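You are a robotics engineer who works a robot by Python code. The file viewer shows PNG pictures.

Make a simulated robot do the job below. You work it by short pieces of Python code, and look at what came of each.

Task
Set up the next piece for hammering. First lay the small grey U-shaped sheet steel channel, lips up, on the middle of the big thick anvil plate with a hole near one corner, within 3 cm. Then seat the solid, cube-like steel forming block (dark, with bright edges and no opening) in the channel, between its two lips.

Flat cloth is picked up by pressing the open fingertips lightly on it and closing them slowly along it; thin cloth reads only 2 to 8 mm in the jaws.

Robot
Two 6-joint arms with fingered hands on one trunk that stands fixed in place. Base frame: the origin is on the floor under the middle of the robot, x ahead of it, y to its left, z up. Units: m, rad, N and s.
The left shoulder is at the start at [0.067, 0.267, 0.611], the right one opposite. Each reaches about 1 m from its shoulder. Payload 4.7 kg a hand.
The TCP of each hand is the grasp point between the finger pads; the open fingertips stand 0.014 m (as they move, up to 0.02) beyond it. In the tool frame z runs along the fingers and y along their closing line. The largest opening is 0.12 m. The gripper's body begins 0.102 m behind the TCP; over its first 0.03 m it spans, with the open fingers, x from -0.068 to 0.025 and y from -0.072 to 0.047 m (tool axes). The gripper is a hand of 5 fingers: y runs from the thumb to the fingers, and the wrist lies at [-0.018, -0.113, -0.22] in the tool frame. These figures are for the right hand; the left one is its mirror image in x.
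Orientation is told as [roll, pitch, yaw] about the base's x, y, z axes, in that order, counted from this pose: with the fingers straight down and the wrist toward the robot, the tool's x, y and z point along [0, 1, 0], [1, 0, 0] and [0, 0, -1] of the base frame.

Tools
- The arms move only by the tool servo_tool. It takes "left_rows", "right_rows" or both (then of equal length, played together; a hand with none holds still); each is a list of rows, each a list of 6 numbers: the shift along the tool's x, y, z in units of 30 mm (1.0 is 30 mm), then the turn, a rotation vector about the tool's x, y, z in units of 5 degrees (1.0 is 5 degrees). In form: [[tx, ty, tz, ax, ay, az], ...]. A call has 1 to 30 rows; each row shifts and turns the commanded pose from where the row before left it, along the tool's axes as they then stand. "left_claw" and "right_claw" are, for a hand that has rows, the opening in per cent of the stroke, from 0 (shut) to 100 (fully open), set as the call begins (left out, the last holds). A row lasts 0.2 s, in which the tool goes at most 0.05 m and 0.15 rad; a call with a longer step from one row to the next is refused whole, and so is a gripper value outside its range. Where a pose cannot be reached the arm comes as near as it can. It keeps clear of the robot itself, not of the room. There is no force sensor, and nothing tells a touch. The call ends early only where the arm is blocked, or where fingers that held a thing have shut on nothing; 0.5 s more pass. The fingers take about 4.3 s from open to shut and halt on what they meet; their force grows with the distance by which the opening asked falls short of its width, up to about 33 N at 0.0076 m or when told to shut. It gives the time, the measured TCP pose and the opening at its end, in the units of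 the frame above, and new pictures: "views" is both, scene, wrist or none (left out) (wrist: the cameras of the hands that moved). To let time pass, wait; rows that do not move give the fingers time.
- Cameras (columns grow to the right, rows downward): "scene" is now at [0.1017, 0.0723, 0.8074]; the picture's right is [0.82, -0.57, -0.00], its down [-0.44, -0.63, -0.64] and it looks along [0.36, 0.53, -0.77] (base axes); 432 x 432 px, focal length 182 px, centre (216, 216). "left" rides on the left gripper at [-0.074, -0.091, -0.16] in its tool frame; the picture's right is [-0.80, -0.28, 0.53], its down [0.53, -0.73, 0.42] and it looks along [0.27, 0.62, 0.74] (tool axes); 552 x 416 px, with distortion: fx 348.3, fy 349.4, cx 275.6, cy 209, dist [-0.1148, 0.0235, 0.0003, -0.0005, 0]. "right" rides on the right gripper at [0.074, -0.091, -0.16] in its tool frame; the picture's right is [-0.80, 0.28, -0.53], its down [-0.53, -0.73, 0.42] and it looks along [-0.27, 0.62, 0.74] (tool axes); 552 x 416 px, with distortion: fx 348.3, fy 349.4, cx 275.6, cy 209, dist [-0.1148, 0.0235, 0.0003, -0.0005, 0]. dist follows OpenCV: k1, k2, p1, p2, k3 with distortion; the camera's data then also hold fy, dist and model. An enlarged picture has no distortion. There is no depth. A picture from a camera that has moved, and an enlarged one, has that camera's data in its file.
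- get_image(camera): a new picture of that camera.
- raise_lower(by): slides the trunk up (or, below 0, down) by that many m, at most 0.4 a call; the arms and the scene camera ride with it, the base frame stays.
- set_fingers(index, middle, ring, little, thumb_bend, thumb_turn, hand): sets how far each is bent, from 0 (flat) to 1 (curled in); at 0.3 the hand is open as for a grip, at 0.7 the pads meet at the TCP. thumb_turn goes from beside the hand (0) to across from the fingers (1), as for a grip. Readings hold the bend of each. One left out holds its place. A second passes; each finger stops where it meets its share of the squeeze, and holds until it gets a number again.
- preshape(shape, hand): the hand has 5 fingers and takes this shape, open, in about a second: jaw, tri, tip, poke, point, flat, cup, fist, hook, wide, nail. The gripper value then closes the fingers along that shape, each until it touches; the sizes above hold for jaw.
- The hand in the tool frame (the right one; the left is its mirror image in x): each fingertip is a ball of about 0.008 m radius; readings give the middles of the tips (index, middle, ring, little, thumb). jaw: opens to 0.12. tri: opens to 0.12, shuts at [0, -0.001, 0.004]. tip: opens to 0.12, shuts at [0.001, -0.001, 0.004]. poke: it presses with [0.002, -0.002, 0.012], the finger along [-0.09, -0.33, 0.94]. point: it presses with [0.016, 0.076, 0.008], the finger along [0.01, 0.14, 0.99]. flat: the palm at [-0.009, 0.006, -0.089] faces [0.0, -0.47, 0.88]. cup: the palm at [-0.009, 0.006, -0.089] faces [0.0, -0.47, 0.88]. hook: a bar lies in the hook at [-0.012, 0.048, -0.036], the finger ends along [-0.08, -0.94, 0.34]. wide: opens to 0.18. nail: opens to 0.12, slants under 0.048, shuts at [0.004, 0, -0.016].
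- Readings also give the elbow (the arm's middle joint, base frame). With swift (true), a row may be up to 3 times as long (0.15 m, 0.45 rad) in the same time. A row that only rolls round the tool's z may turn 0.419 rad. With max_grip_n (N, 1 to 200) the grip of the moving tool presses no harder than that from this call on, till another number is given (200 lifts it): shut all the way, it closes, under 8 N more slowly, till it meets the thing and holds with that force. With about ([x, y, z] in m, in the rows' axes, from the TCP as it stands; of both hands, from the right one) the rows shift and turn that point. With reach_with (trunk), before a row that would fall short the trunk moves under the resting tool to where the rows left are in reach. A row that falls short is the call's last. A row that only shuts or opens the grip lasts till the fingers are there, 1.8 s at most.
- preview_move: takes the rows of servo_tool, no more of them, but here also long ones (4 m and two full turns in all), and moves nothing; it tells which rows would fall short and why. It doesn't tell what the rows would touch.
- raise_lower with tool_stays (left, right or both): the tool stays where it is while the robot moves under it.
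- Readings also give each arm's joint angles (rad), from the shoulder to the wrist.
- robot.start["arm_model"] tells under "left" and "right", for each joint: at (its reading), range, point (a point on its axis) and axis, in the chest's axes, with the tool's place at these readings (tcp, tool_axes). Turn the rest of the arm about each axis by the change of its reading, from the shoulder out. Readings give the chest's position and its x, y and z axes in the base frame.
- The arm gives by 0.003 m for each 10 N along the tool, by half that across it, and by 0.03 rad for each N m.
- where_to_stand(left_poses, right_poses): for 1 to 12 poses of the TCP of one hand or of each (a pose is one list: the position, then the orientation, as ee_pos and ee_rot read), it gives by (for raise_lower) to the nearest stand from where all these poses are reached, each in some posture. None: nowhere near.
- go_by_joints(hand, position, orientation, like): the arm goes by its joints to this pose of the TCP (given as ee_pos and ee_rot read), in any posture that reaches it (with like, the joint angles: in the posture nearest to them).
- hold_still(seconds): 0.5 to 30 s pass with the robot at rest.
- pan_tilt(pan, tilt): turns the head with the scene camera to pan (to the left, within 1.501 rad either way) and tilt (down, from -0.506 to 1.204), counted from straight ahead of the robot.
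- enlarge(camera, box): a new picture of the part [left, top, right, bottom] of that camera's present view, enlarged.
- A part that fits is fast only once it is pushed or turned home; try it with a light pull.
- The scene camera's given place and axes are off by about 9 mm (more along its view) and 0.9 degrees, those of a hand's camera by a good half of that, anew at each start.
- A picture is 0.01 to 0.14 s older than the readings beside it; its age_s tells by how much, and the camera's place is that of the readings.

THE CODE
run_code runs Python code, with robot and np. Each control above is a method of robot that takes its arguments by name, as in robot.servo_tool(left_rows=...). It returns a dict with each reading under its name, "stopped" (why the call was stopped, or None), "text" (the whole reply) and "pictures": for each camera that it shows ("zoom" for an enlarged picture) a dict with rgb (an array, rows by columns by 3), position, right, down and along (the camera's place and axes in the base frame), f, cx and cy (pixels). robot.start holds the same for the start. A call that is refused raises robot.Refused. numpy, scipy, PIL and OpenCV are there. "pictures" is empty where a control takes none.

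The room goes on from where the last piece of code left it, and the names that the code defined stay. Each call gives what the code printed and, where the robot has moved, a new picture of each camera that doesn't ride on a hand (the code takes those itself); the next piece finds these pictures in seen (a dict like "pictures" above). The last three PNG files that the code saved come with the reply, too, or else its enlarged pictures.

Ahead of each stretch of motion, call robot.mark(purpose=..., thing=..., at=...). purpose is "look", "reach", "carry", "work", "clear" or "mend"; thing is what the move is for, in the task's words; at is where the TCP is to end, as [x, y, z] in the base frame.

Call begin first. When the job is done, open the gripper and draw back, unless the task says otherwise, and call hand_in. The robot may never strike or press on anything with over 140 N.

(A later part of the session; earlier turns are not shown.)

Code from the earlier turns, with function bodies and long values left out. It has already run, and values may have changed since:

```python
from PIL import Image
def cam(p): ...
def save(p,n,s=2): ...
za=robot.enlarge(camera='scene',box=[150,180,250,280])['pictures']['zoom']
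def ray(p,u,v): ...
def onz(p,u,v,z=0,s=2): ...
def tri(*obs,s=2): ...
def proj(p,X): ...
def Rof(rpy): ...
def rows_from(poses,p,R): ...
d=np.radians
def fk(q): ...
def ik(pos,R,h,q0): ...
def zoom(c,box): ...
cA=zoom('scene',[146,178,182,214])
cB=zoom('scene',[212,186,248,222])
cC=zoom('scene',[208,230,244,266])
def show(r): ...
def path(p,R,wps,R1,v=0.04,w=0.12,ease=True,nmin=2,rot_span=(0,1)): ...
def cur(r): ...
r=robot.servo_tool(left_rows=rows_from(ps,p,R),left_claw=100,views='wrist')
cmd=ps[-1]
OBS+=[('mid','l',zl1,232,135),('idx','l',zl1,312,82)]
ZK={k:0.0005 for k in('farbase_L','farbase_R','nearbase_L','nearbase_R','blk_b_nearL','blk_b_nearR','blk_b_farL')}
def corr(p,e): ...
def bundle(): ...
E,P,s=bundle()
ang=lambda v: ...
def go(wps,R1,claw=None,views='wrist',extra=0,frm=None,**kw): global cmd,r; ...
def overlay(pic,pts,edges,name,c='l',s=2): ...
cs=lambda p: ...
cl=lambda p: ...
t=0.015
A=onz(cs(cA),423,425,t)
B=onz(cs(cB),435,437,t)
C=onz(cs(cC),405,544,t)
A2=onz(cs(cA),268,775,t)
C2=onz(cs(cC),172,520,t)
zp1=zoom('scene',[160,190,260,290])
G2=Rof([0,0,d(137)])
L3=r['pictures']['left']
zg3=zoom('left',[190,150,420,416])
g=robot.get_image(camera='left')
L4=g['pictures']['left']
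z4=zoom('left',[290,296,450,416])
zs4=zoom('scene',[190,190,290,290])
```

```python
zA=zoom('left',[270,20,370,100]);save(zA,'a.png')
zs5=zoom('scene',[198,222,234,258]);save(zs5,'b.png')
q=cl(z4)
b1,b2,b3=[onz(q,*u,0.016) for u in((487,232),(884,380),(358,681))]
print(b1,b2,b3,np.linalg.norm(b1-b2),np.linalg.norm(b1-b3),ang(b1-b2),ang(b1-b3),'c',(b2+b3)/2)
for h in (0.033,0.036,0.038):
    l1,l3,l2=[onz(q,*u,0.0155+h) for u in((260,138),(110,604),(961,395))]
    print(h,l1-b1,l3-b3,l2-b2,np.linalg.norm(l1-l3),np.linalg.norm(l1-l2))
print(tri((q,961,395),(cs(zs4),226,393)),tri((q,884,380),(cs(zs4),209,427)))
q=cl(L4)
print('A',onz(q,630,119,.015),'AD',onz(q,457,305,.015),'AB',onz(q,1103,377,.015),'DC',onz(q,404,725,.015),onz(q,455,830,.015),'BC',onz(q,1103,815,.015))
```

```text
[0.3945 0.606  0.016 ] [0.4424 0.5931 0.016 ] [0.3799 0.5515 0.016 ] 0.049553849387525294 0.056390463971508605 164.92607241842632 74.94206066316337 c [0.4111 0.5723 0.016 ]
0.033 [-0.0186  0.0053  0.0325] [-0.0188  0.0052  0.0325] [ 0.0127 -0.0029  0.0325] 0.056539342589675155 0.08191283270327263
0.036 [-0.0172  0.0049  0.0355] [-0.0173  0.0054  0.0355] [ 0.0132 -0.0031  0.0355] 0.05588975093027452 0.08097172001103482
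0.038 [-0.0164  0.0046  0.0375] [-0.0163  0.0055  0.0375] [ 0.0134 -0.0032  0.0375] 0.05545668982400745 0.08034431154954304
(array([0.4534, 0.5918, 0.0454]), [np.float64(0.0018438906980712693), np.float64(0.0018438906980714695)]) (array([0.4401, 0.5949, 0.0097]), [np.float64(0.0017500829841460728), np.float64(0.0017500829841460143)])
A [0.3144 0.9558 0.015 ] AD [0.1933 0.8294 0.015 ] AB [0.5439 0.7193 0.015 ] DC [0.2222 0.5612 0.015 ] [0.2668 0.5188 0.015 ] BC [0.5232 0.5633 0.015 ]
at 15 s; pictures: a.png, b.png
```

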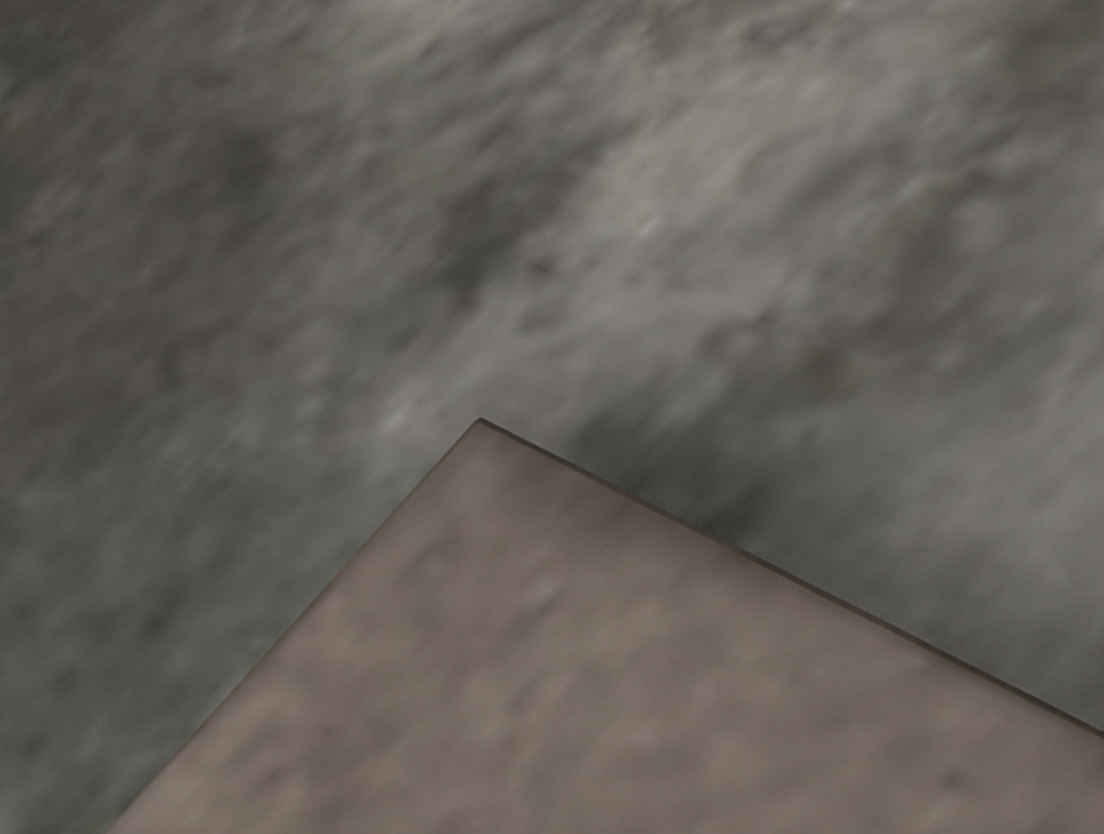

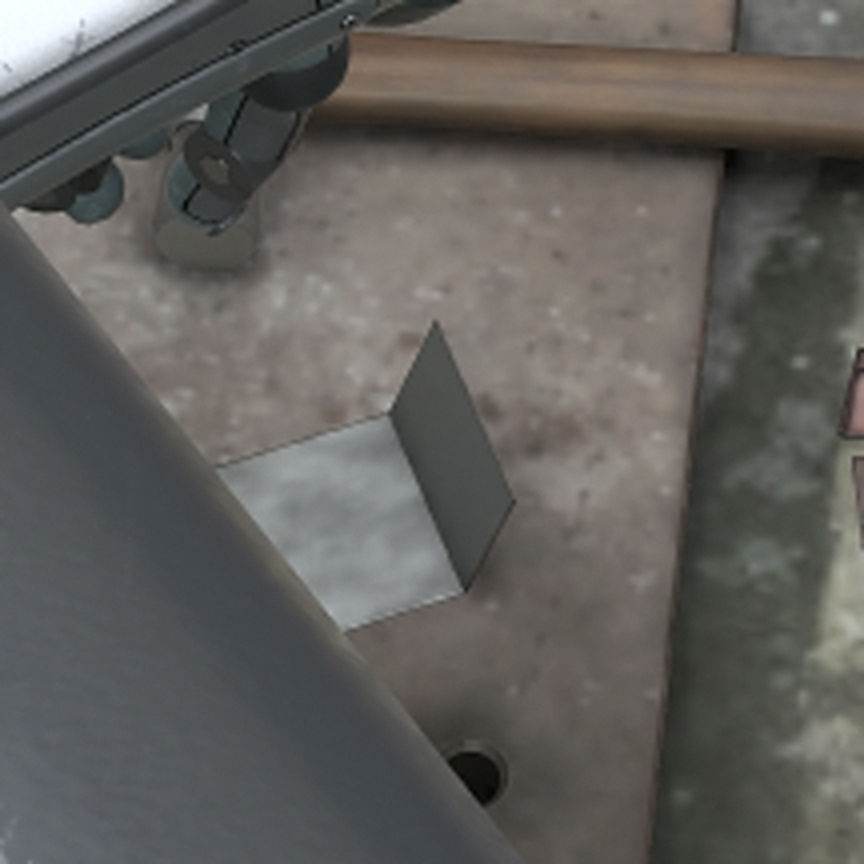

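```python
OBS+=[('A','s',cA,423,425),('A','l',zA,481,418),('n_b2','l',z4,884,380),('n_b2','s',zs5,390,412),('n_l2','l',z4,961,395),('n_l2','s',zs5,436,319),
      ('washer','l',L4,1042,214),('washer','s',za,485,135),('washer','s',zp1,408,193),('ball','l',L4,952,344),('ball','s',zp1,414,257)]
ZK['washer']=0.001
E,P,s=bundle();print(E,np.sqrt(np.mean(s.fun**2)))
for k in('A','n_b2','n_l2','washer','ball'):print(k,P[k])
print('base c',np.mean([P[k] for k in P if 'base' in k],0),'blk',np.mean([P[k] for k in('blk_farL','blk_farR','blk_nearL','blk_nearR')],0))
q=cl(z4);b1,b2,b3=[onz(q,*u,0.016) for u in((487,232),(884,380),(358,681))];print((b2+b3)/2,ang(b1-b2),np.linalg.norm(b1-b2),np.linalg.norm(b1-b3))
q=cl(L4)
print('hammer face',onz(q,780,510,.03),onz(q,833,552,.03))
def isect(a,b,c,e):
    t=np.linalg.solve(np.c_[(b-a)[:2],-(e-c)[:2]],(c-a)[:2]);return a+t[0]*(b-a)
A=onz(q,630,119,.015);AD=onz(q,457,305,.015);DC=onz(q,404,725,.015)
B=onz(cs(cB),435,437,.015);C=onz(cs(cC),405,544,.015);D=isect(A,AD,C,DC)
MID=(A+B+C+D)/4;print(A,B,C,D,MID)
cmd=cur(r)
for y in (165,160,155):
    G3=Rof([0,0,d(y)])
    for z_ in (0.12,0.09,0.07,0.04): print(y,z_,ik(np.array([0.409,0.573,z_]),G3,0.16,r['left_joint angles']))
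    print(robot.preview_move(left_rows=rows_from(path(*cmd,[[0.409,0.573,0.11],[0.409,0.573,0.075]],G3)+[(np.array([0.409,0.573,0.04]),G3)],*cmd))['text'].split('\n')[0])
```

```text
{'s': array([-0.009 , -0.0053,  0.0141,  0.0029,  0.0065,  0.019 ]), 'l': array([-0.005 , -0.0015,  0.0034, -0.0089,  0.0096,  0.0102])} 0.49661230984818416
A [0.3125 0.9577 0.0149]
n_b2 [0.4409 0.5943 0.0164]
n_l2 [0.4538 0.5912 0.0509]
washer [0.5357 0.8139 0.001 ]
ball [0.489  0.7337 0.0315]
base c [0.572  0.3584 0.0006] blk [0.6481 0.3572 0.0423]
[0.4098 0.5738 0.016 ] 164.7483516780999 0.04918104042325736 0.05594688953406061
hammer face [0.4175 0.6678 0.03  ] [0.4385 0.6495 0.03  ]
[0.3147 0.9552 0.015 ] [0.6028 0.6546 0.015 ] [0.3807 0.4161 0.015 ] [0.0716 0.703  0.015 ] [0.3424 0.6822 0.015 ]
165 0.12 (array([ 0.2266,  0.5093,  0.    ,  1.1479,  0.252 , -2.0071,  2.701 ]), np.float64(0.006221419342590908), array([0.2007, 0.4695, 0.4126]))
165 0.09 (array([ 0.2454,  0.483 ,  0.    ,  1.0516,  0.2197, -1.9371,  2.6898]), np.float64(1.0444442672017059e-11), array([0.2092, 0.4588, 0.4097]))
165 0.07 (array([ 0.2657,  0.4669,  0.    ,  0.9628,  0.2011, -1.8686,  2.6803]), np.float64(1.325039502812469e-12), array([0.218 , 0.4519, 0.4094]))
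165 0.04 (array([ 0.3083,  0.4444,  0.    ,  0.8036,  0.1763, -1.7518,  2.667 ]), np.float64(7.484027049523691e-08), array([0.2362, 0.4412, 0.4117]))
every row is in reach
160 0.12 (array([ 0.2097,  0.4977,  0.    ,  1.1893,  0.1962, -2.0071,  2.6231]), np.float64(0.004544062642412686), array([0.1938, 0.4658, 0.4081]))
160 0.09 (array([ 0.2283,  0.4718,  0.    ,  1.0893,  0.1662, -1.9314,  2.6151]), np.float64(3.1308855460620477e-08), array([0.2022, 0.4553, 0.4053]))
160 0.07 (array([ 0.247 ,  0.4559,  0.    ,  1.0035,  0.1491, -1.864 ,  2.6095]), np.float64(1.0406087446854018e-08), array([0.2103, 0.4484, 0.4047]))
160 0.04 (array([ 0.286 ,  0.4337,  0.    ,  0.8519,  0.1263, -1.7509,  2.6025]), np.float64(2.7248002290325696e-09), array([0.2271, 0.4382, 0.4063]))
every row is in reach
155 0.12 (array([ 0.1919,  0.4864,  0.    ,  1.2328,  0.1416, -2.0071,  2.5447]), np.float64(0.0018568733085415471), array([0.1864, 0.4622, 0.4038]))
155 0.09 (array([ 0.2102,  0.4609,  0.    ,  1.127 ,  0.1143, -1.922 ,  2.5398]), np.float64(6.353162629060495e-10), array([0.1946, 0.4518, 0.401 ]))
155 0.07 (array([ 0.2276,  0.4452,  0.    ,  1.0438,  0.0985, -1.8558,  2.5377]), np.float64(2.0067587036134041e-10), array([0.2023, 0.4451, 0.4002]))
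155 0.04 (array([ 0.2635,  0.4234,  0.    ,  0.8988,  0.0774, -1.746 ,  2.5364]), np.float64(1.5775204207210564e-10), array([0.2178, 0.4352, 0.4011]))
every row is in reach
at 15 s; pictures: scene
```

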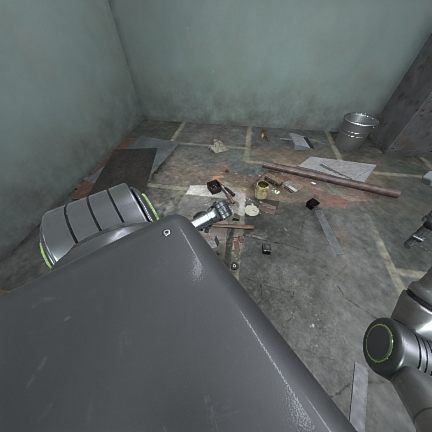

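```python
robot.mark(purpose='mend',thing='sheet steel channel',at=[0.4085,0.5737,0.037])
G3=Rof([0,0,d(165)])
go([[0.408,0.575,0.11],[0.4085,0.5737,0.078]],G3,claw=90,nmin=14,rot_span=(0.05,1))
L5=r['pictures']['left'];r5=r
z5=zoom('left',[220,170,440,416])
b4=b2+b3-b1
CH={'b1':b1,'b2':b2,'b3':b3,'b4':b4}
overlay(z5,CH,[],'a.png')
```

```text
{'stopped': None, 't': 18.7, 'left_ee_pos': [0.4091, 0.5724, 0.0792], 'left_ee_rot': [0.002, -0.001, 2.882], 'left_finger_gap': 0.1101, 'left_bend': [0.34, 0.34, 0.95, 0.96, 0.34, 0.98], 'left_fingertips': [[-0.0115, 0.0618, 0.005], [0.0098, 0.0614, 0.0049], [0.03, -0.0088, -0.0662], [0.0428, -0.0103, -0.0733], [-0.0002, -0.0631, 0.0027]], 'left_joint angles': [0.253, 0.475, 0.0, 1.016, 0.209, -1.904, 2.691], 'chest position': [0.0037, 0.0036, 0.77]}
at 19 s; pictures: scene, a.png
```

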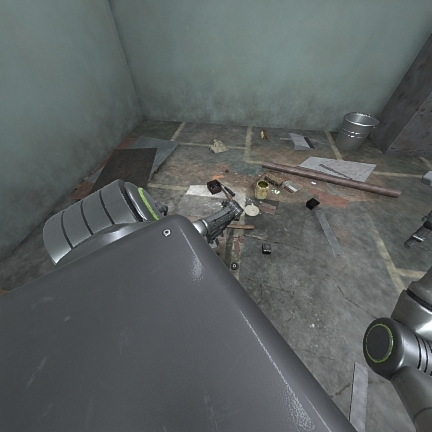

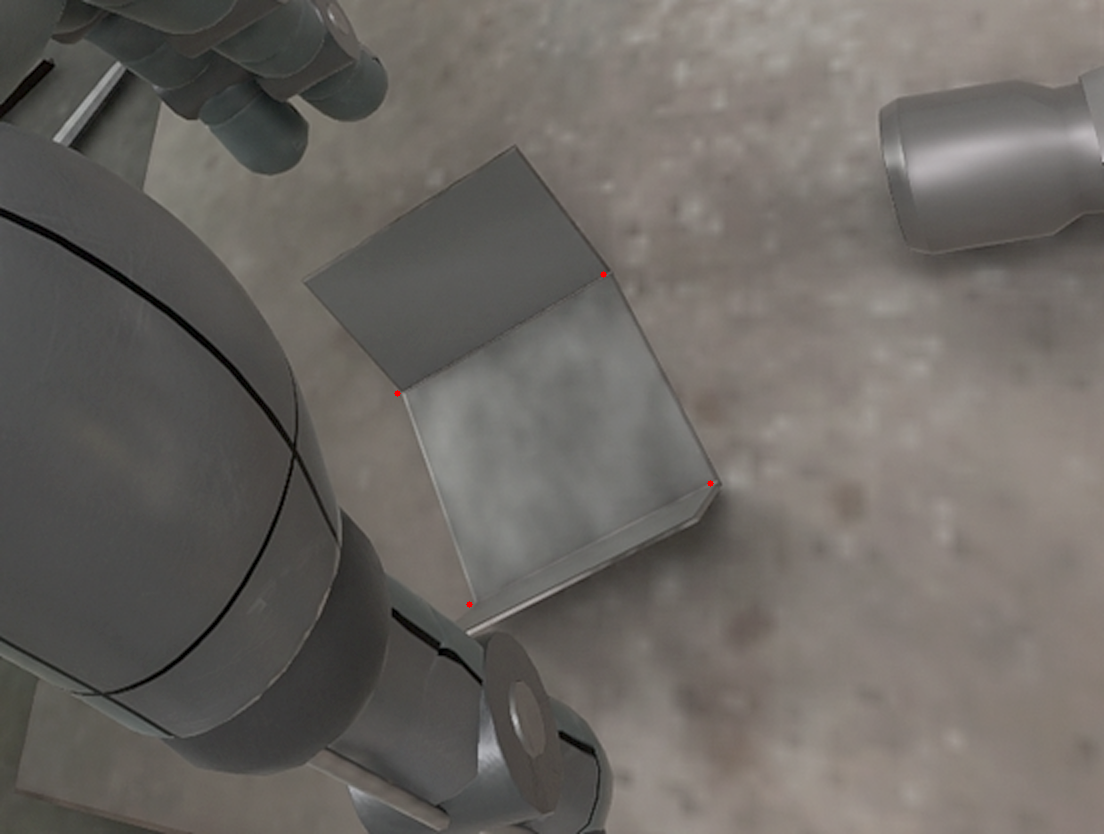

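```python
go([[0.4087,0.5752,0.06],[0.4087,0.5752,0.036]],G3,v=0.02,views='none')
r=robot.servo_tool(left_rows=[[0]*6]*2,left_claw=52,max_grip_n=8,views='wrist');show(r)
rg2=r
zg2=zoom('left',[190,150,420,416]);overlay(zg2,CH,[],'a.png')
save(zoom('scene',[190,205,240,255]),'b.png')
```

```text
{'stopped': None, 't': 19.8, 'left_ee_pos': [0.4106, 0.5754, 0.0385], 'left_ee_rot': [0.002, -0.003, 2.882], 'left_finger_gap': 0.1101, 'left_bend': [0.34, 0.34, 0.95, 0.96, 0.34, 0.98], 'left_fingertips': [[-0.0115, 0.0618, 0.005], [0.0098, 0.0614, 0.0049], [0.03, -0.0088, -0.0662], [0.0428, -0.0103, -0.0733], [-0.0002, -0.0631, 0.0027]], 'left_joint angles': [0.316, 0.447, 0.0, 0.787, 0.176, -1.74, 2.669], 'chest position': [0.0038, 0.0035, 0.77]}
{'stopped': None, 't': 21.8, 'left_ee_pos': [0.4104, 0.5752, 0.0384], 'left_ee_rot': [0.002, -0.003, 2.882], 'left_finger_gap': 0.063, 'left_bend': [0.49, 0.5, 1.0, 1.0, 0.48, 1.0], 'left_fingertips': [[-0.0103, 0.0402, 0.0047], [0.0101, 0.0395, 0.0047], [0.0289, -0.008, -0.0739], [0.0429, -0.0094, -0.0807], [0.0002, -0.0416, 0.0029]], 'left_joint angles': [0.316, 0.445, 0.0, 0.789, 0.176, -1.74, 2.669], 'chest position': [0.0038, 0.0036, 0.77]}
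at 22 s; pictures: scene, a.png, b.png
```

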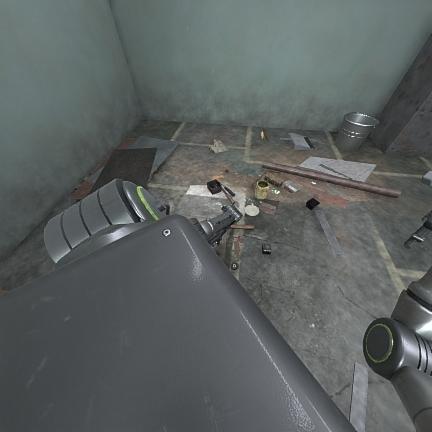

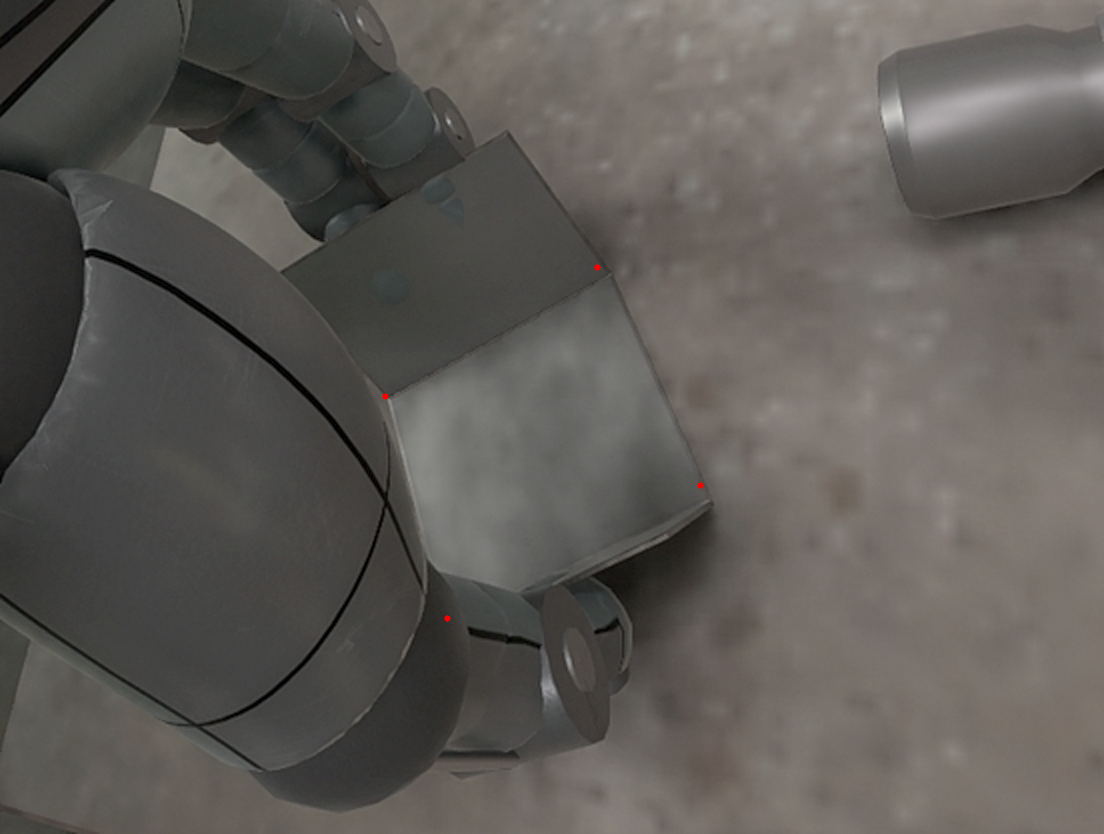

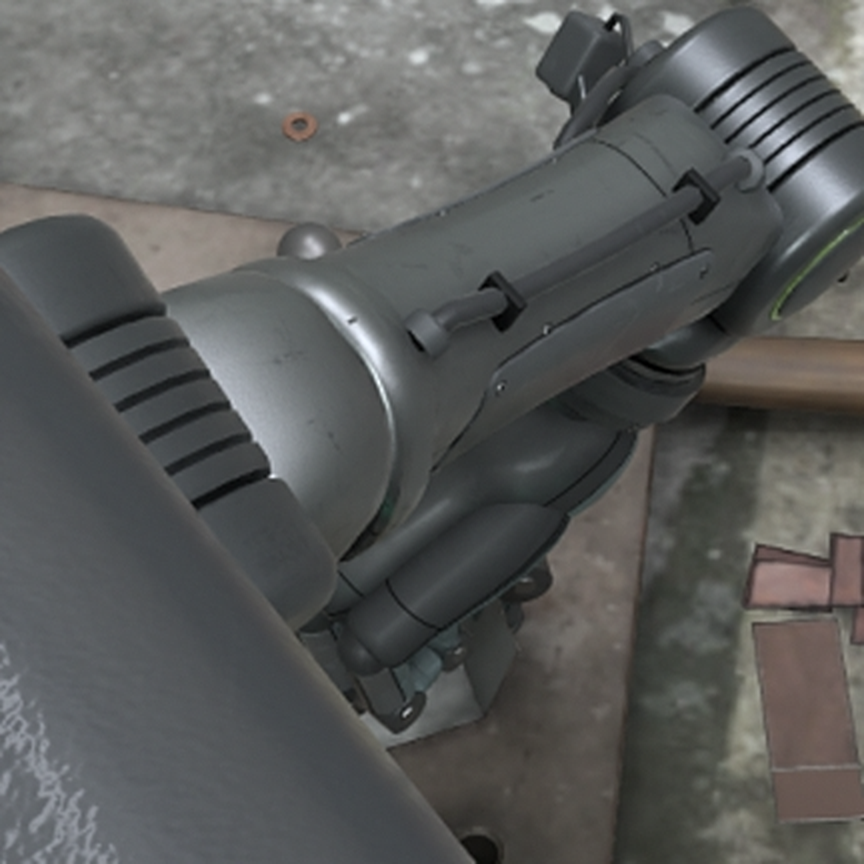

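```python
robot.mark(purpose='carry',thing='sheet steel channel',at=[0.340,0.683,0.037])
p,R=cmd
ps=path(p,R,[[0.4087,0.5752,0.065],[0.39,0.575,0.06],[0.335,0.61,0.056],[0.339,0.683,0.058],[0.339,0.683,0.043]],G2,v=0.018,rot_span=(0.1,0.9))
hp=np.array([[0.4175,0.6678],[0.4385,0.6495],[0.428,0.658]])
for q_,S in ps:
    loc=np.abs((np.c_[hp,np.full(3,q_[2])]-q_)@S)[:,:2]
    print(q_,np.linalg.norm(np.maximum(loc-[0.03,0.045],0),axis=1).min().round(3),np.linalg.norm(np.maximum(loc-[0.014,0.065],0),axis=1).min().round(3))
go([[0.4087,0.5752,0.065],[0.39,0.575,0.06],[0.335,0.61,0.056],[0.339,0.683,0.058],[0.339,0.683,0.043]],G2,v=0.018,rot_span=(0.1,0.9))
L6=r['pictures']['left'];r6=r
overlay(L6,{'A':A,'B':B,'D':D,'M':MID},[],'a.png')
zg3=zoom('left',[190,150,420,416]);overlay(zg3,{'M':MID},[],'b.png')
```

```text
[0.4086 0.5752 0.0388] 0.049 0.065
[0.4069 0.5755 0.0471] 0.05 0.066
[0.3969 0.5795 0.0556] 0.049 0.065
[0.3831 0.589  0.058 ] 0.046 0.062
[0.3711 0.601  0.0581] 0.043 0.059
[0.3608 0.6145 0.0575] 0.039 0.054
[0.3525 0.6292 0.0565] 0.035 0.05
[0.3459 0.6449 0.0551] 0.031 0.046
[0.3414 0.6611 0.0529] 0.026 0.04
[0.3393 0.6747 0.0498] 0.025 0.034
[0.339  0.682  0.0456] 0.026 0.029
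[0.339 0.683 0.043] 0.026 0.029
{'stopped': None, 't': 24.8, 'left_ee_pos': [0.3393, 0.6809, 0.0434], 'left_ee_rot': [-0.003, -0.003, 2.388], 'left_finger_gap': 0.0639, 'left_bend': [0.49, 0.5, 1.0, 1.0, 0.48, 1.0], 'left_fingertips': [[-0.0103, 0.0402, 0.0047], [0.0102, 0.0388, 0.0041], [0.0299, -0.0061, -0.0769], [0.0442, -0.0052, -0.0828], [-0.0001, -0.0435, 0.0035]], 'left_joint angles': [0.066, 0.56, 0.0, 1.045, 0.061, -1.564, 2.229], 'chest position': [0.0034, 0.0038, 0.77]}
at 25 s; pictures: scene, a.png, b.png
```

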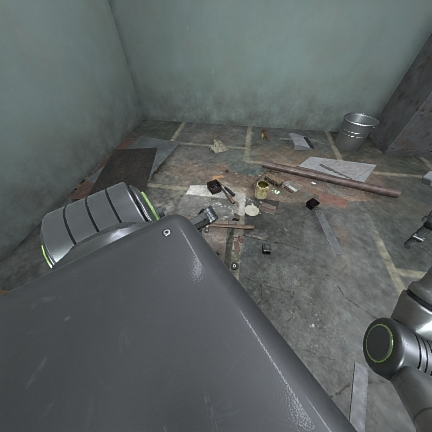

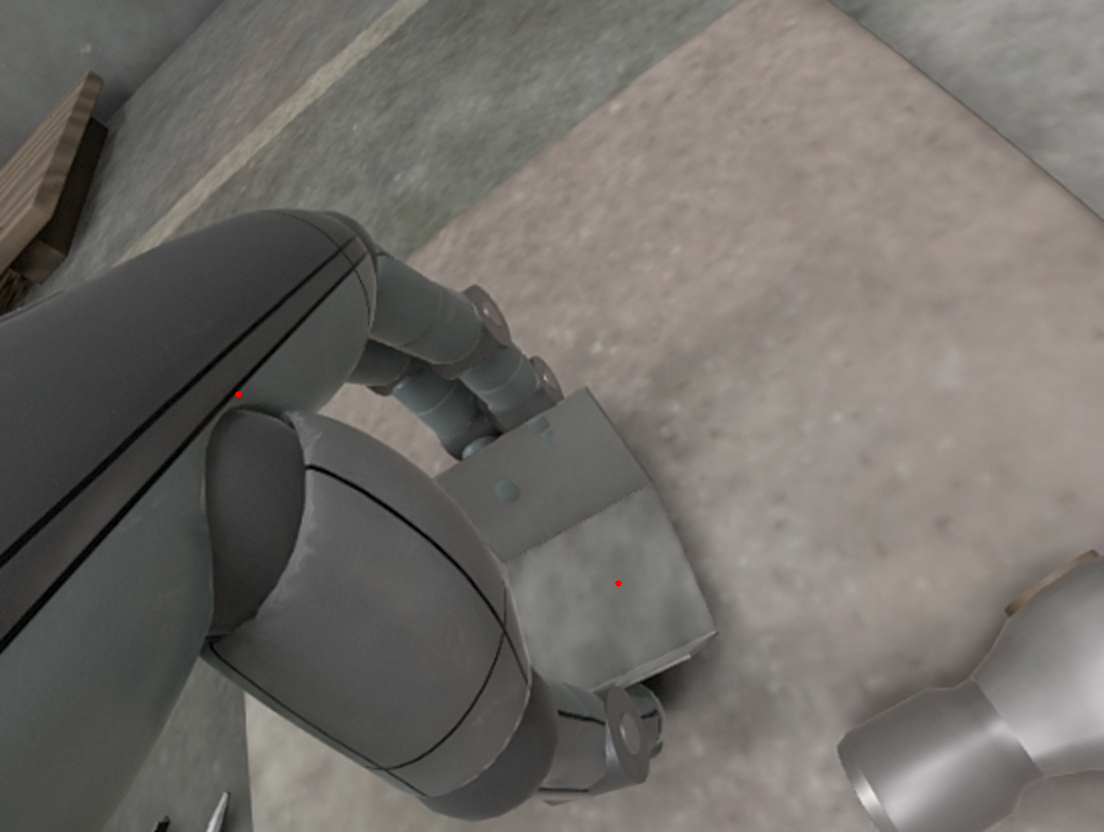

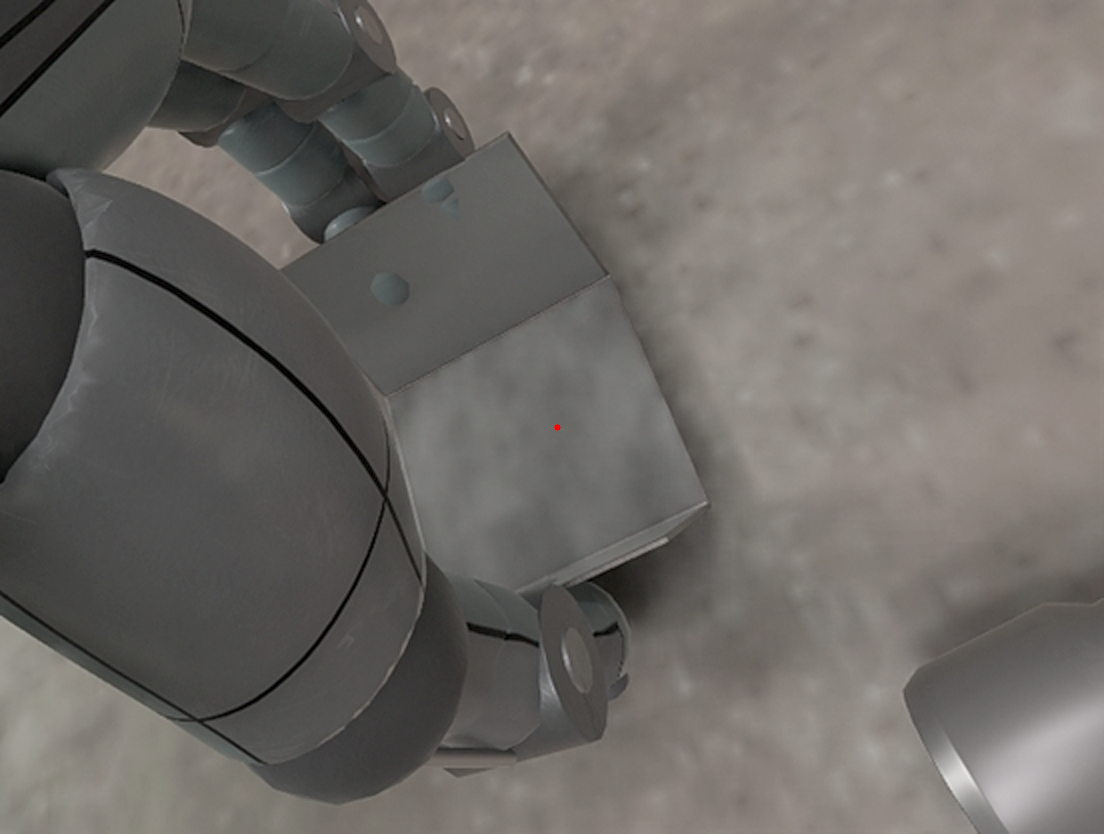

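```python
q=cl(L6)
def dline(X,a,b): n=np.array([-(b-a)[1],(b-a)[0]]);n/=np.linalg.norm(n);return float((X-a)[:2]@n)
print('edge check',dline(onz(q,746,0,.015),A,D),dline(onz(q,410,256,.015),A,D),dline(onz(q,832,0,.015),A,B),dline(onz(q,1103,222,.015),A,B),dline(onz(q,246,720,.015),D,C),dline(onz(q,254,830,.015),D,C))
go([[0.339,0.6845,0.0368]],G2,views='none')
robot.mark(purpose='clear',thing='sheet steel channel',at=[0.339,0.6845,0.10])
r=robot.servo_tool(left_rows=[[0]*6],left_claw=85,views='wrist');show(r)
save(r['pictures']['left'],'a.png')
if r['left_finger_gap']>0.096:
    go([[0.339,0.6845,0.10]],G2,v=0.025)
    L7=r['pictures']['left'];r7=r
    overlay(L7,{'A':A,'B':B,'D':D,'M':MID},[],'b.png')
    z7=zoom('left',[250,210,420,390]);overlay(z7,{'M':MID},[],'c.png')
```

```text
edge check 0.0004590671757439123 0.0011994983833897301 0.0017253230317962702 0.0009009977580300985 -0.0022837513741035755 -0.0017061364381726453
{'stopped': None, 't': 25.8, 'left_ee_pos': [0.3386, 0.6838, 0.0366], 'left_ee_rot': [-0.003, -0.003, 2.388], 'left_finger_gap': 0.0636, 'left_bend': [0.49, 0.5, 1.0, 1.0, 0.48, 1.0], 'left_fingertips': [[-0.0103, 0.0402, 0.0047], [0.0102, 0.0388, 0.0041], [0.0302, -0.0056, -0.0759], [0.0438, -0.0069, -0.0814], [-0.0001, -0.0435, 0.0035]], 'left_joint angles': [0.075, 0.555, 0.0, 1.012, 0.058, -1.541, 2.227], 'chest position': [0.0034, 0.0038, 0.77]}
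{'stopped': None, 't': 27.7, 'left_ee_pos': [0.3388, 0.6841, 0.0365], 'left_ee_rot': [-0.005, -0.003, 2.388], 'left_finger_gap': 0.1035, 'left_bend': [0.36, 0.36, 0.95, 0.96, 0.35, 0.98], 'left_fingertips': [[-0.0097, 0.0597, 0.005], [0.0105, 0.0586, 0.0051], [0.0292, -0.0082, -0.0658], [0.0435, -0.0097, -0.0731], [0.0001, -0.0607, 0.0033]], 'left_joint angles': [0.077, 0.555, 0.0, 1.011, 0.058, -1.539, 2.227], 'chest position': [0.0034, 0.0038, 0.77]}
{'stopped': None, 't': 29.0, 'left_ee_pos': [0.3385, 0.684, 0.1021], 'left_ee_rot': [-0.005, -0.003, 2.388], 'left_finger_gap': 0.1035, 'left_bend': [0.36, 0.36, 0.95, 0.96, 0.35, 0.98], 'left_fingertips': [[-0.0097, 0.0597, 0.005], [0.0105, 0.0586, 0.0051], [0.0292, -0.0082, -0.0658], [0.0435, -0.0097, -0.0731], [0.0001, -0.0607, 0.0033]], 'left_joint angles': [0.005, 0.627, 0.0, 1.276, 0.131, -1.735, 2.234], 'chest position': [0.0034, 0.0038, 0.77]}
at 29 s; pictures: scene, a.png, b.png, c.png
```

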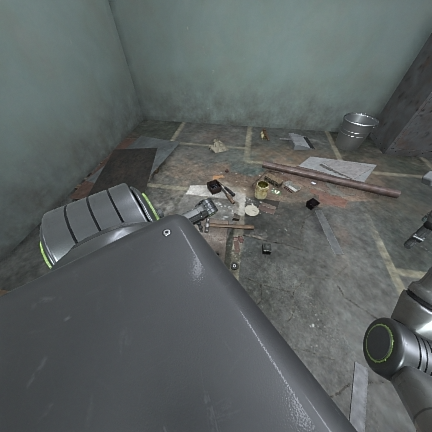

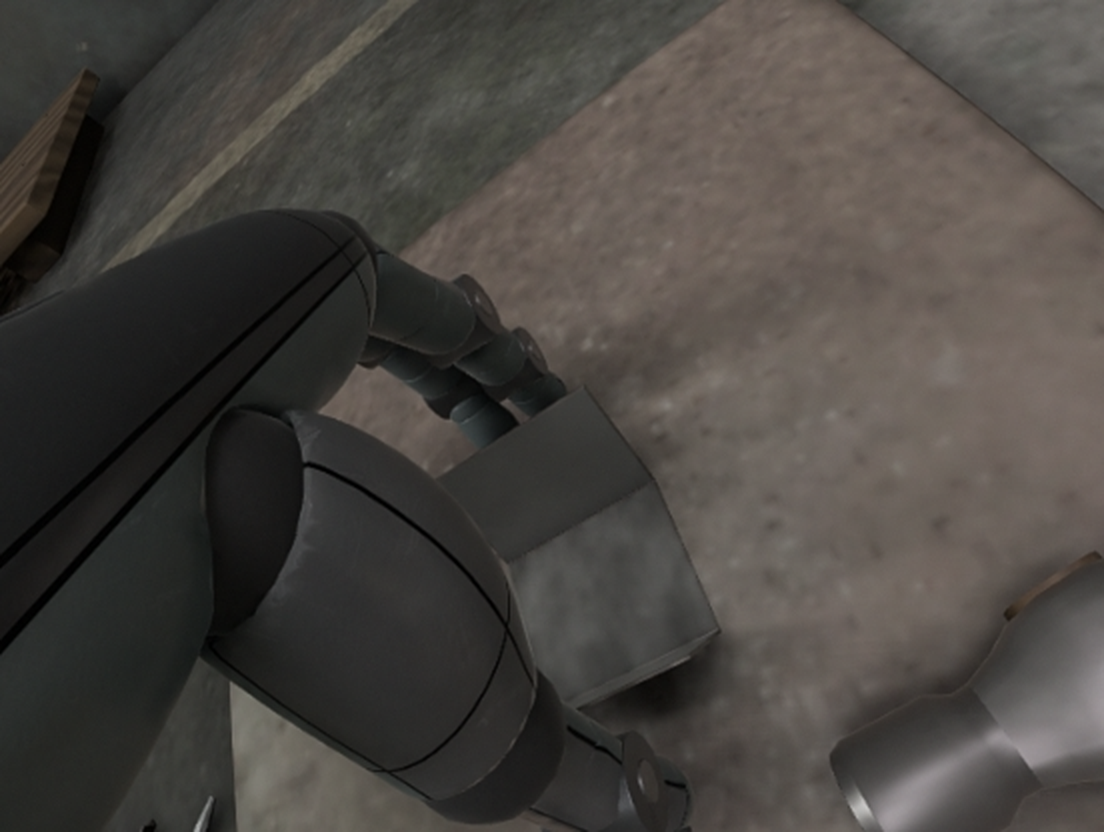

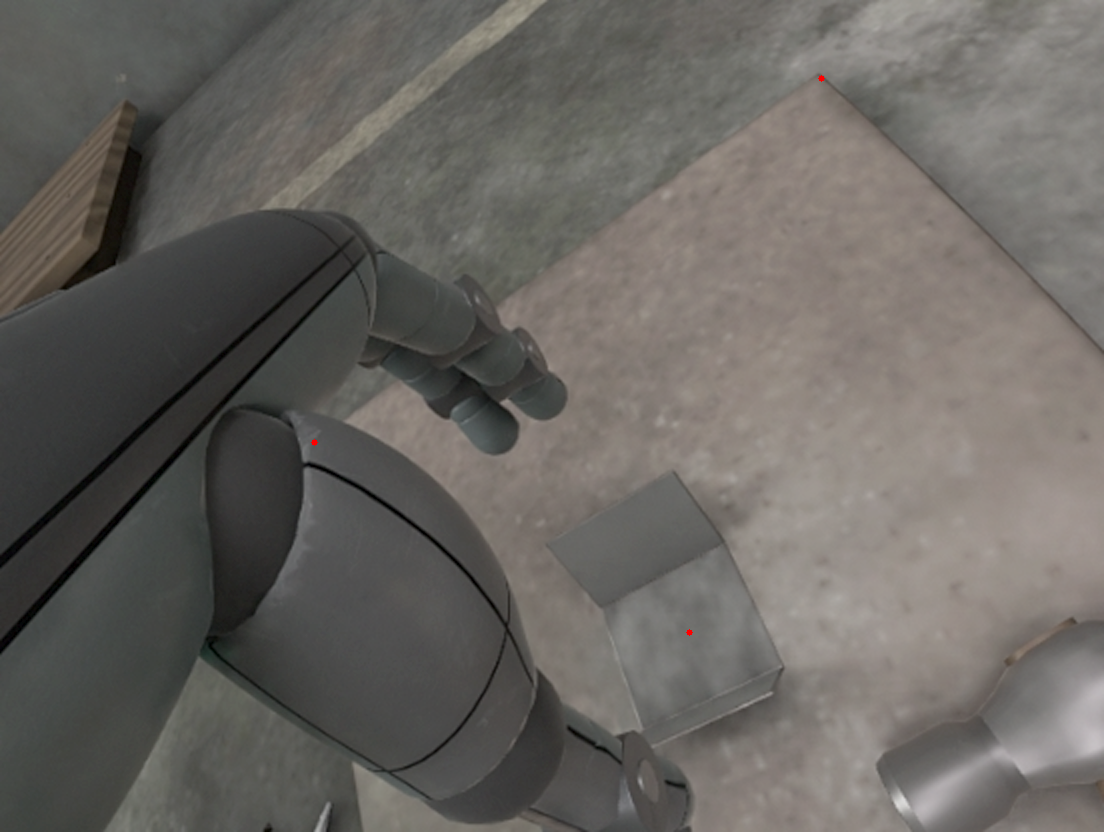

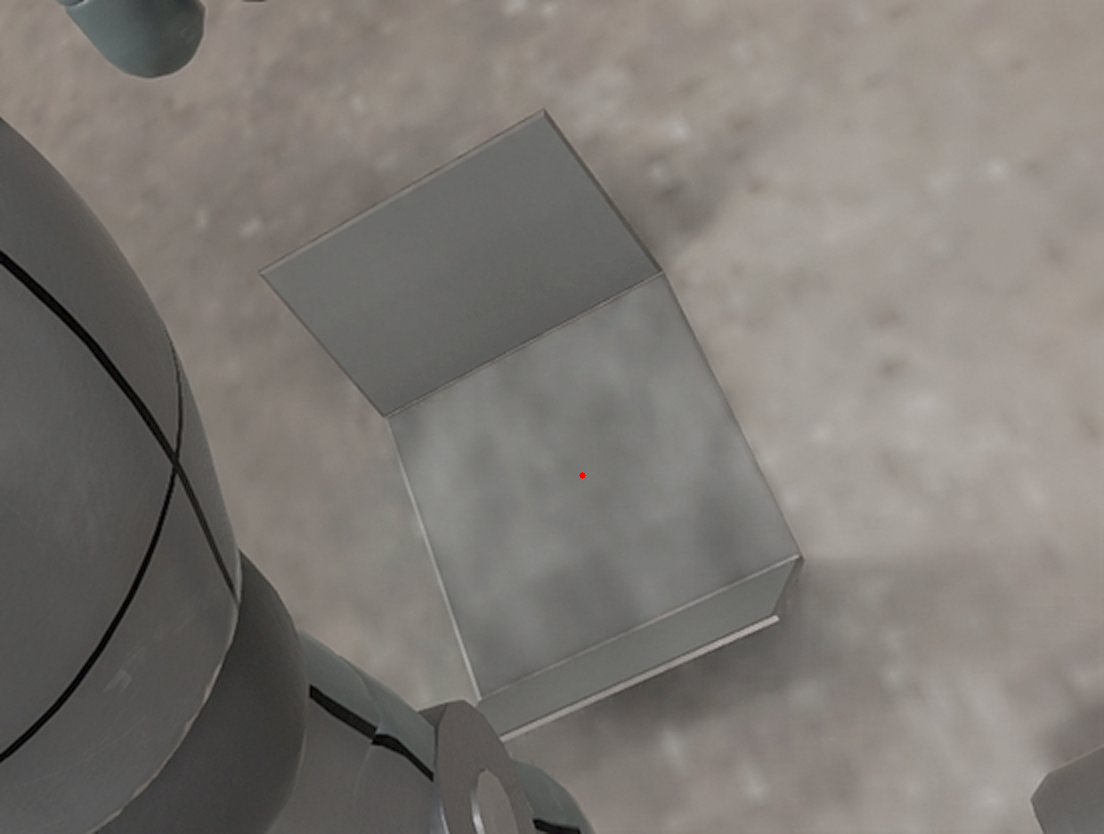

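```python
q=cl(z7)
K4=np.array([onz(q,*u,0.016) for u in((662,272),(801,556),(479,700),(386,417))])
CC=K4.mean(0);print(K4,CC,'off middle',np.linalg.norm((CC-MID)[:2]),ang(K4[0]-K4[1]),ang(K4[3]-K4[2]),ang(K4[0]-K4[3]),ang(K4[1]-K4[2]),np.linalg.norm(K4[0]-K4[1]),np.linalg.norm(K4[0]-K4[3]))
robot.mark(purpose='reach',thing='steel forming block',at=[0.648,0.357,0.028])
GB=Rof([0,0,d(50.2)])
go([[0.35,0.67,0.15],[0.64,0.365,0.17],[0.6475,0.3555,0.085]],GB,claw=70)
L8=r['pictures']['left'];r8=r
z8=zoom('left',[230,170,420,400]);overlay(z8,{k:v for k,v in P.items() if 'blk' in k},[],'a.png')
```

```text
[[0.3443 0.7181 0.016 ]
 [0.3793 0.6833 0.016 ]
 [0.3392 0.6436 0.016 ]
 [0.3048 0.6785 0.016 ]] [0.3419 0.6809 0.016 ] off middle 0.001487492134355148 135.14747450772794 134.5431733688957 45.0581386350586 44.769605174455556 0.04929453598876689 0.05587999984466393
{'stopped': None, 't': 33.0, 'left_ee_pos': [0.6472, 0.3533, 0.0886], 'left_ee_rot': [-0.003, 0.002, 0.878], 'left_finger_gap': 0.0844, 'left_bend': [0.42, 0.42, 0.95, 0.96, 0.42, 0.99], 'left_fingertips': [[-0.0094, 0.0493, 0.0055], [0.0095, 0.051, 0.0052], [0.0292, -0.0082, -0.0658], [0.043, -0.0091, -0.0734], [0.0005, -0.0521, 0.0044]], 'left_joint angles': [0.319, 0.086, 0.0, 1.166, -0.471, -1.117, 1.101], 'chest position': [0.003, 0.0004, 0.7702]}
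at 33 s; pictures: scene, a.png
```

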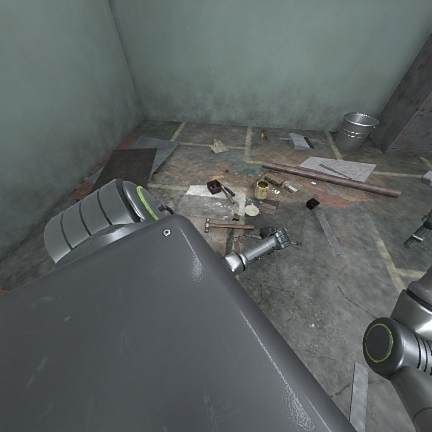

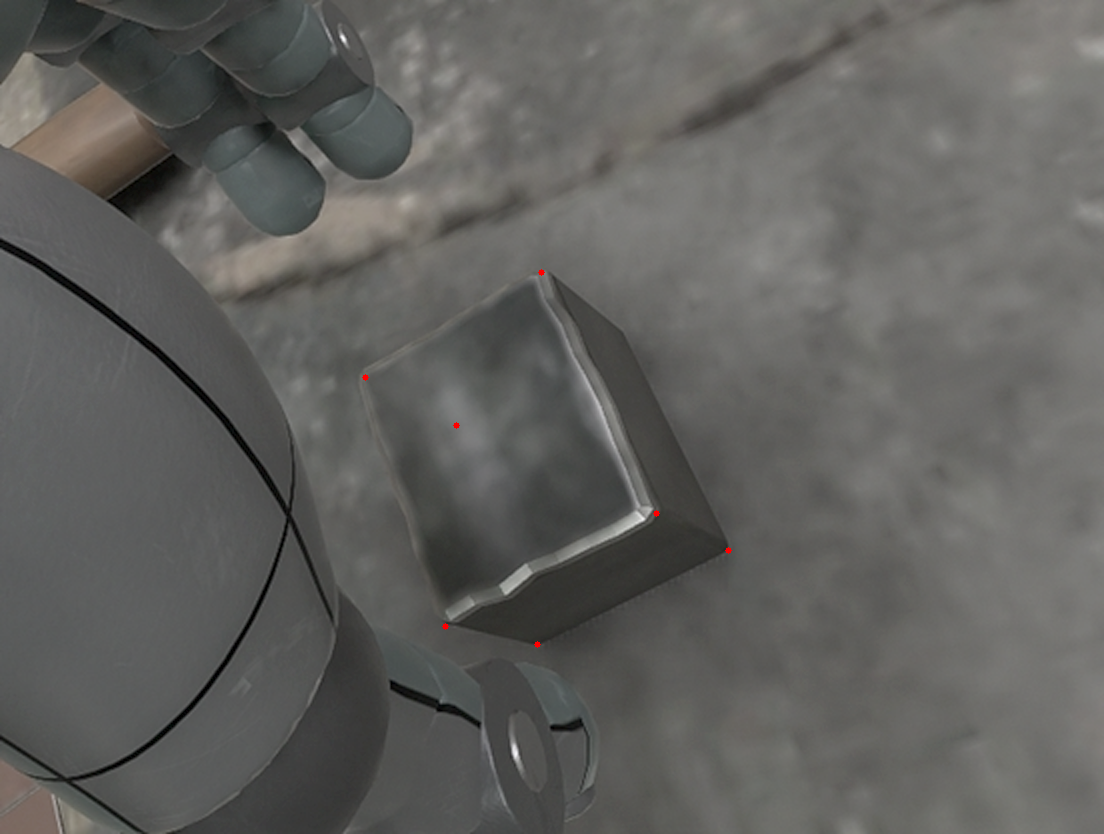

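```python
cmd=(np.array(r['left_ee_pos']),cmd[1])
go([[0.648,0.357,0.06],[0.648,0.357,0.026]],GB,v=0.022,views='none')
r=robot.servo_tool(left_rows=[[0]*6]*3,left_claw=30,max_grip_n=200,views='wrist');show(r)
rb=r
zb=zoom('left',[190,150,420,416]);overlay(zb,{k:v for k,v in P.items() if 'blk' in k},[],'a.png')
```

```text
{'stopped': None, 't': 34.2, 'left_ee_pos': [0.6479, 0.3578, 0.0255], 'left_ee_rot': [-0.001, 0.004, 0.882], 'left_finger_gap': 0.0844, 'left_bend': [0.42, 0.42, 0.95, 0.96, 0.42, 0.99], 'left_fingertips': [[-0.0094, 0.0493, 0.0055], [0.0095, 0.051, 0.0052], [0.0292, -0.0082, -0.0658], [0.043, -0.0091, -0.0734], [0.0005, -0.0521, 0.0044]], 'left_joint angles': [0.384, 0.089, 0.0, 0.86, -0.538, -0.911, 1.25], 'chest position': [0.0031, 0.0004, 0.7702]}
{'stopped': None, 't': 36.4, 'left_ee_pos': [0.6481, 0.3583, 0.0257], 'left_ee_rot': [-0.003, 0.002, 0.882], 'left_finger_gap': 0.0414, 'left_bend': [0.54, 0.54, 1.0, 1.0, 0.55, 1.0], 'left_fingertips': [[-0.0108, 0.0325, 0.0052], [0.0106, 0.0317, 0.0048], [0.0306, -0.0068, -0.0769], [0.0432, -0.0069, -0.0835], [0.0003, -0.0317, 0.003]], 'left_joint angles': [0.384, 0.089, 0.0, 0.86, -0.539, -0.909, 1.25], 'chest position': [0.0031, 0.0004, 0.7702]}
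at 36 s; pictures: scene, a.png
```

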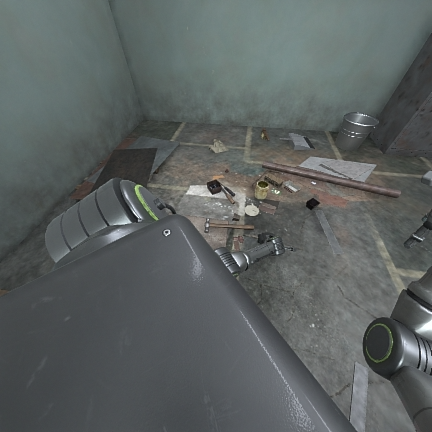

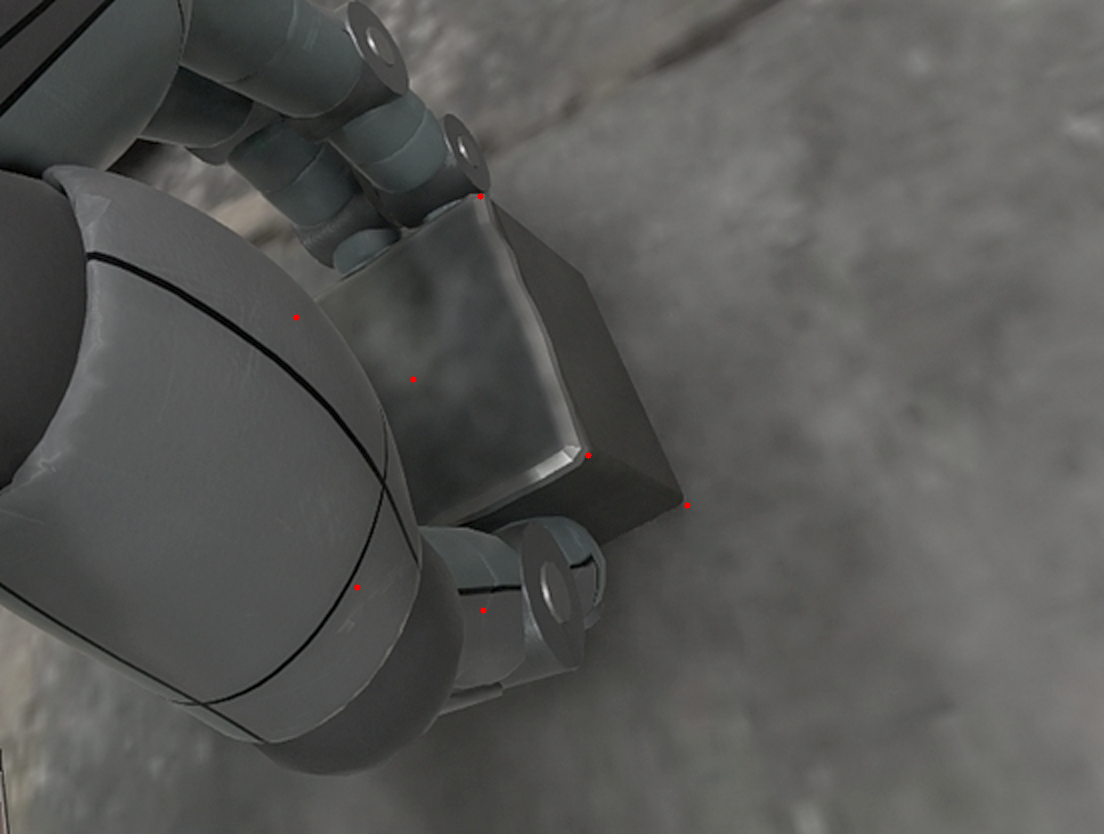

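```python
robot.mark(purpose='carry',thing='steel forming block',at=[0.342,0.682,0.042])
go([[0.648,0.357,0.05],[0.644,0.360,0.07]],GB,claw=20,v=0.015)
zb2=zoom('left',[190,150,420,416])
Image.fromarray(np.hstack([zb['rgb'],zb2['rgb']])).resize((1656,626),Image.LANCZOS).save('a.png')
```

```text
{'stopped': None, 't': 37.6, 'left_ee_pos': [0.6437, 0.3586, 0.0684], 'left_ee_rot': [-0.002, -0.001, 0.876], 'left_finger_gap': 0.0399, 'left_bend': [0.55, 0.55, 1.0, 1.0, 0.55, 1.0], 'left_fingertips': [[-0.0107, 0.0307, 0.0054], [0.0096, 0.0312, 0.0051], [0.0303, -0.0051, -0.0779], [0.0438, -0.0063, -0.0838], [0.0003, -0.0317, 0.003]], 'left_joint angles': [0.318, 0.091, 0.0, 1.105, -0.483, -1.056, 1.126], 'chest position': [0.0035, 0.0007, 0.7701]}
at 38 s; pictures: scene, a.png
```

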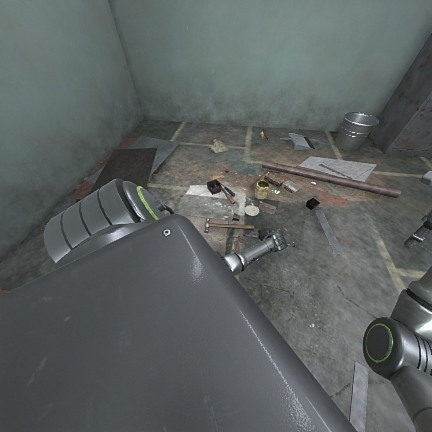

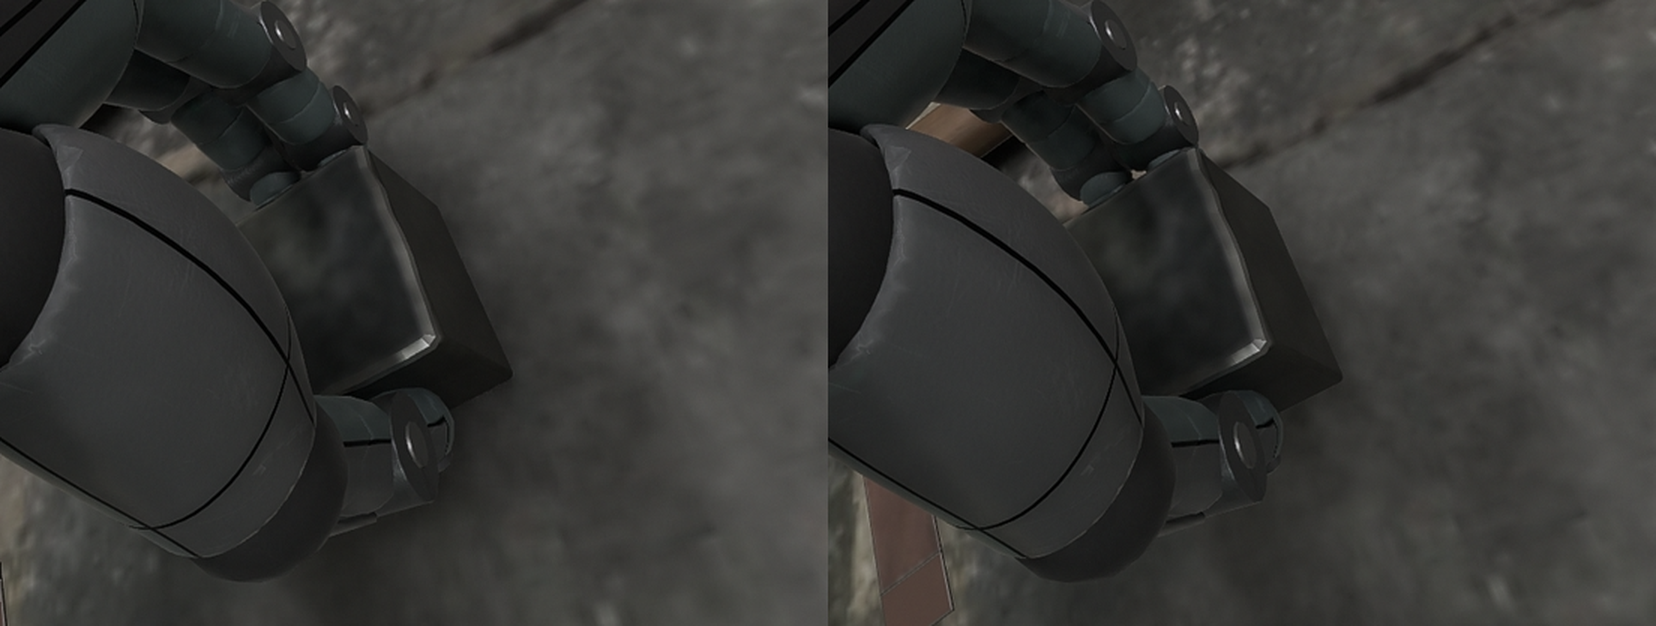

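```python
GP=Rof([0,0,d(45)])
go([[0.63,0.375,0.105],[0.37,0.65,0.112],[0.342,0.681,0.092]],GP,v=0.032)
L9=r['pictures']['left'];r9=r
zb3=zoom('left',[190,150,420,416]);overlay(zb3,{i:K4[i] for i in range(4)},[],'a.png')
```

```text
{'stopped': None, 't': 41.8, 'left_ee_pos': [0.3449, 0.6827, 0.0899], 'left_ee_rot': [0.002, 0.003, 0.792], 'left_finger_gap': 0.04, 'left_bend': [0.55, 0.55, 1.0, 1.0, 0.55, 1.0], 'left_fingertips': [[-0.0107, 0.0307, 0.0054], [0.0096, 0.0312, 0.0051], [0.0303, -0.0051, -0.0779], [0.0438, -0.0063, -0.0838], [-0.002, -0.0318, 0.0047]], 'left_joint angles': [-0.333, 0.71, 0.0, 1.475, 0.183, -0.712, 0.967], 'chest position': [0.0039, 0.0029, 0.7703]}
at 42 s; pictures: scene, a.png
```

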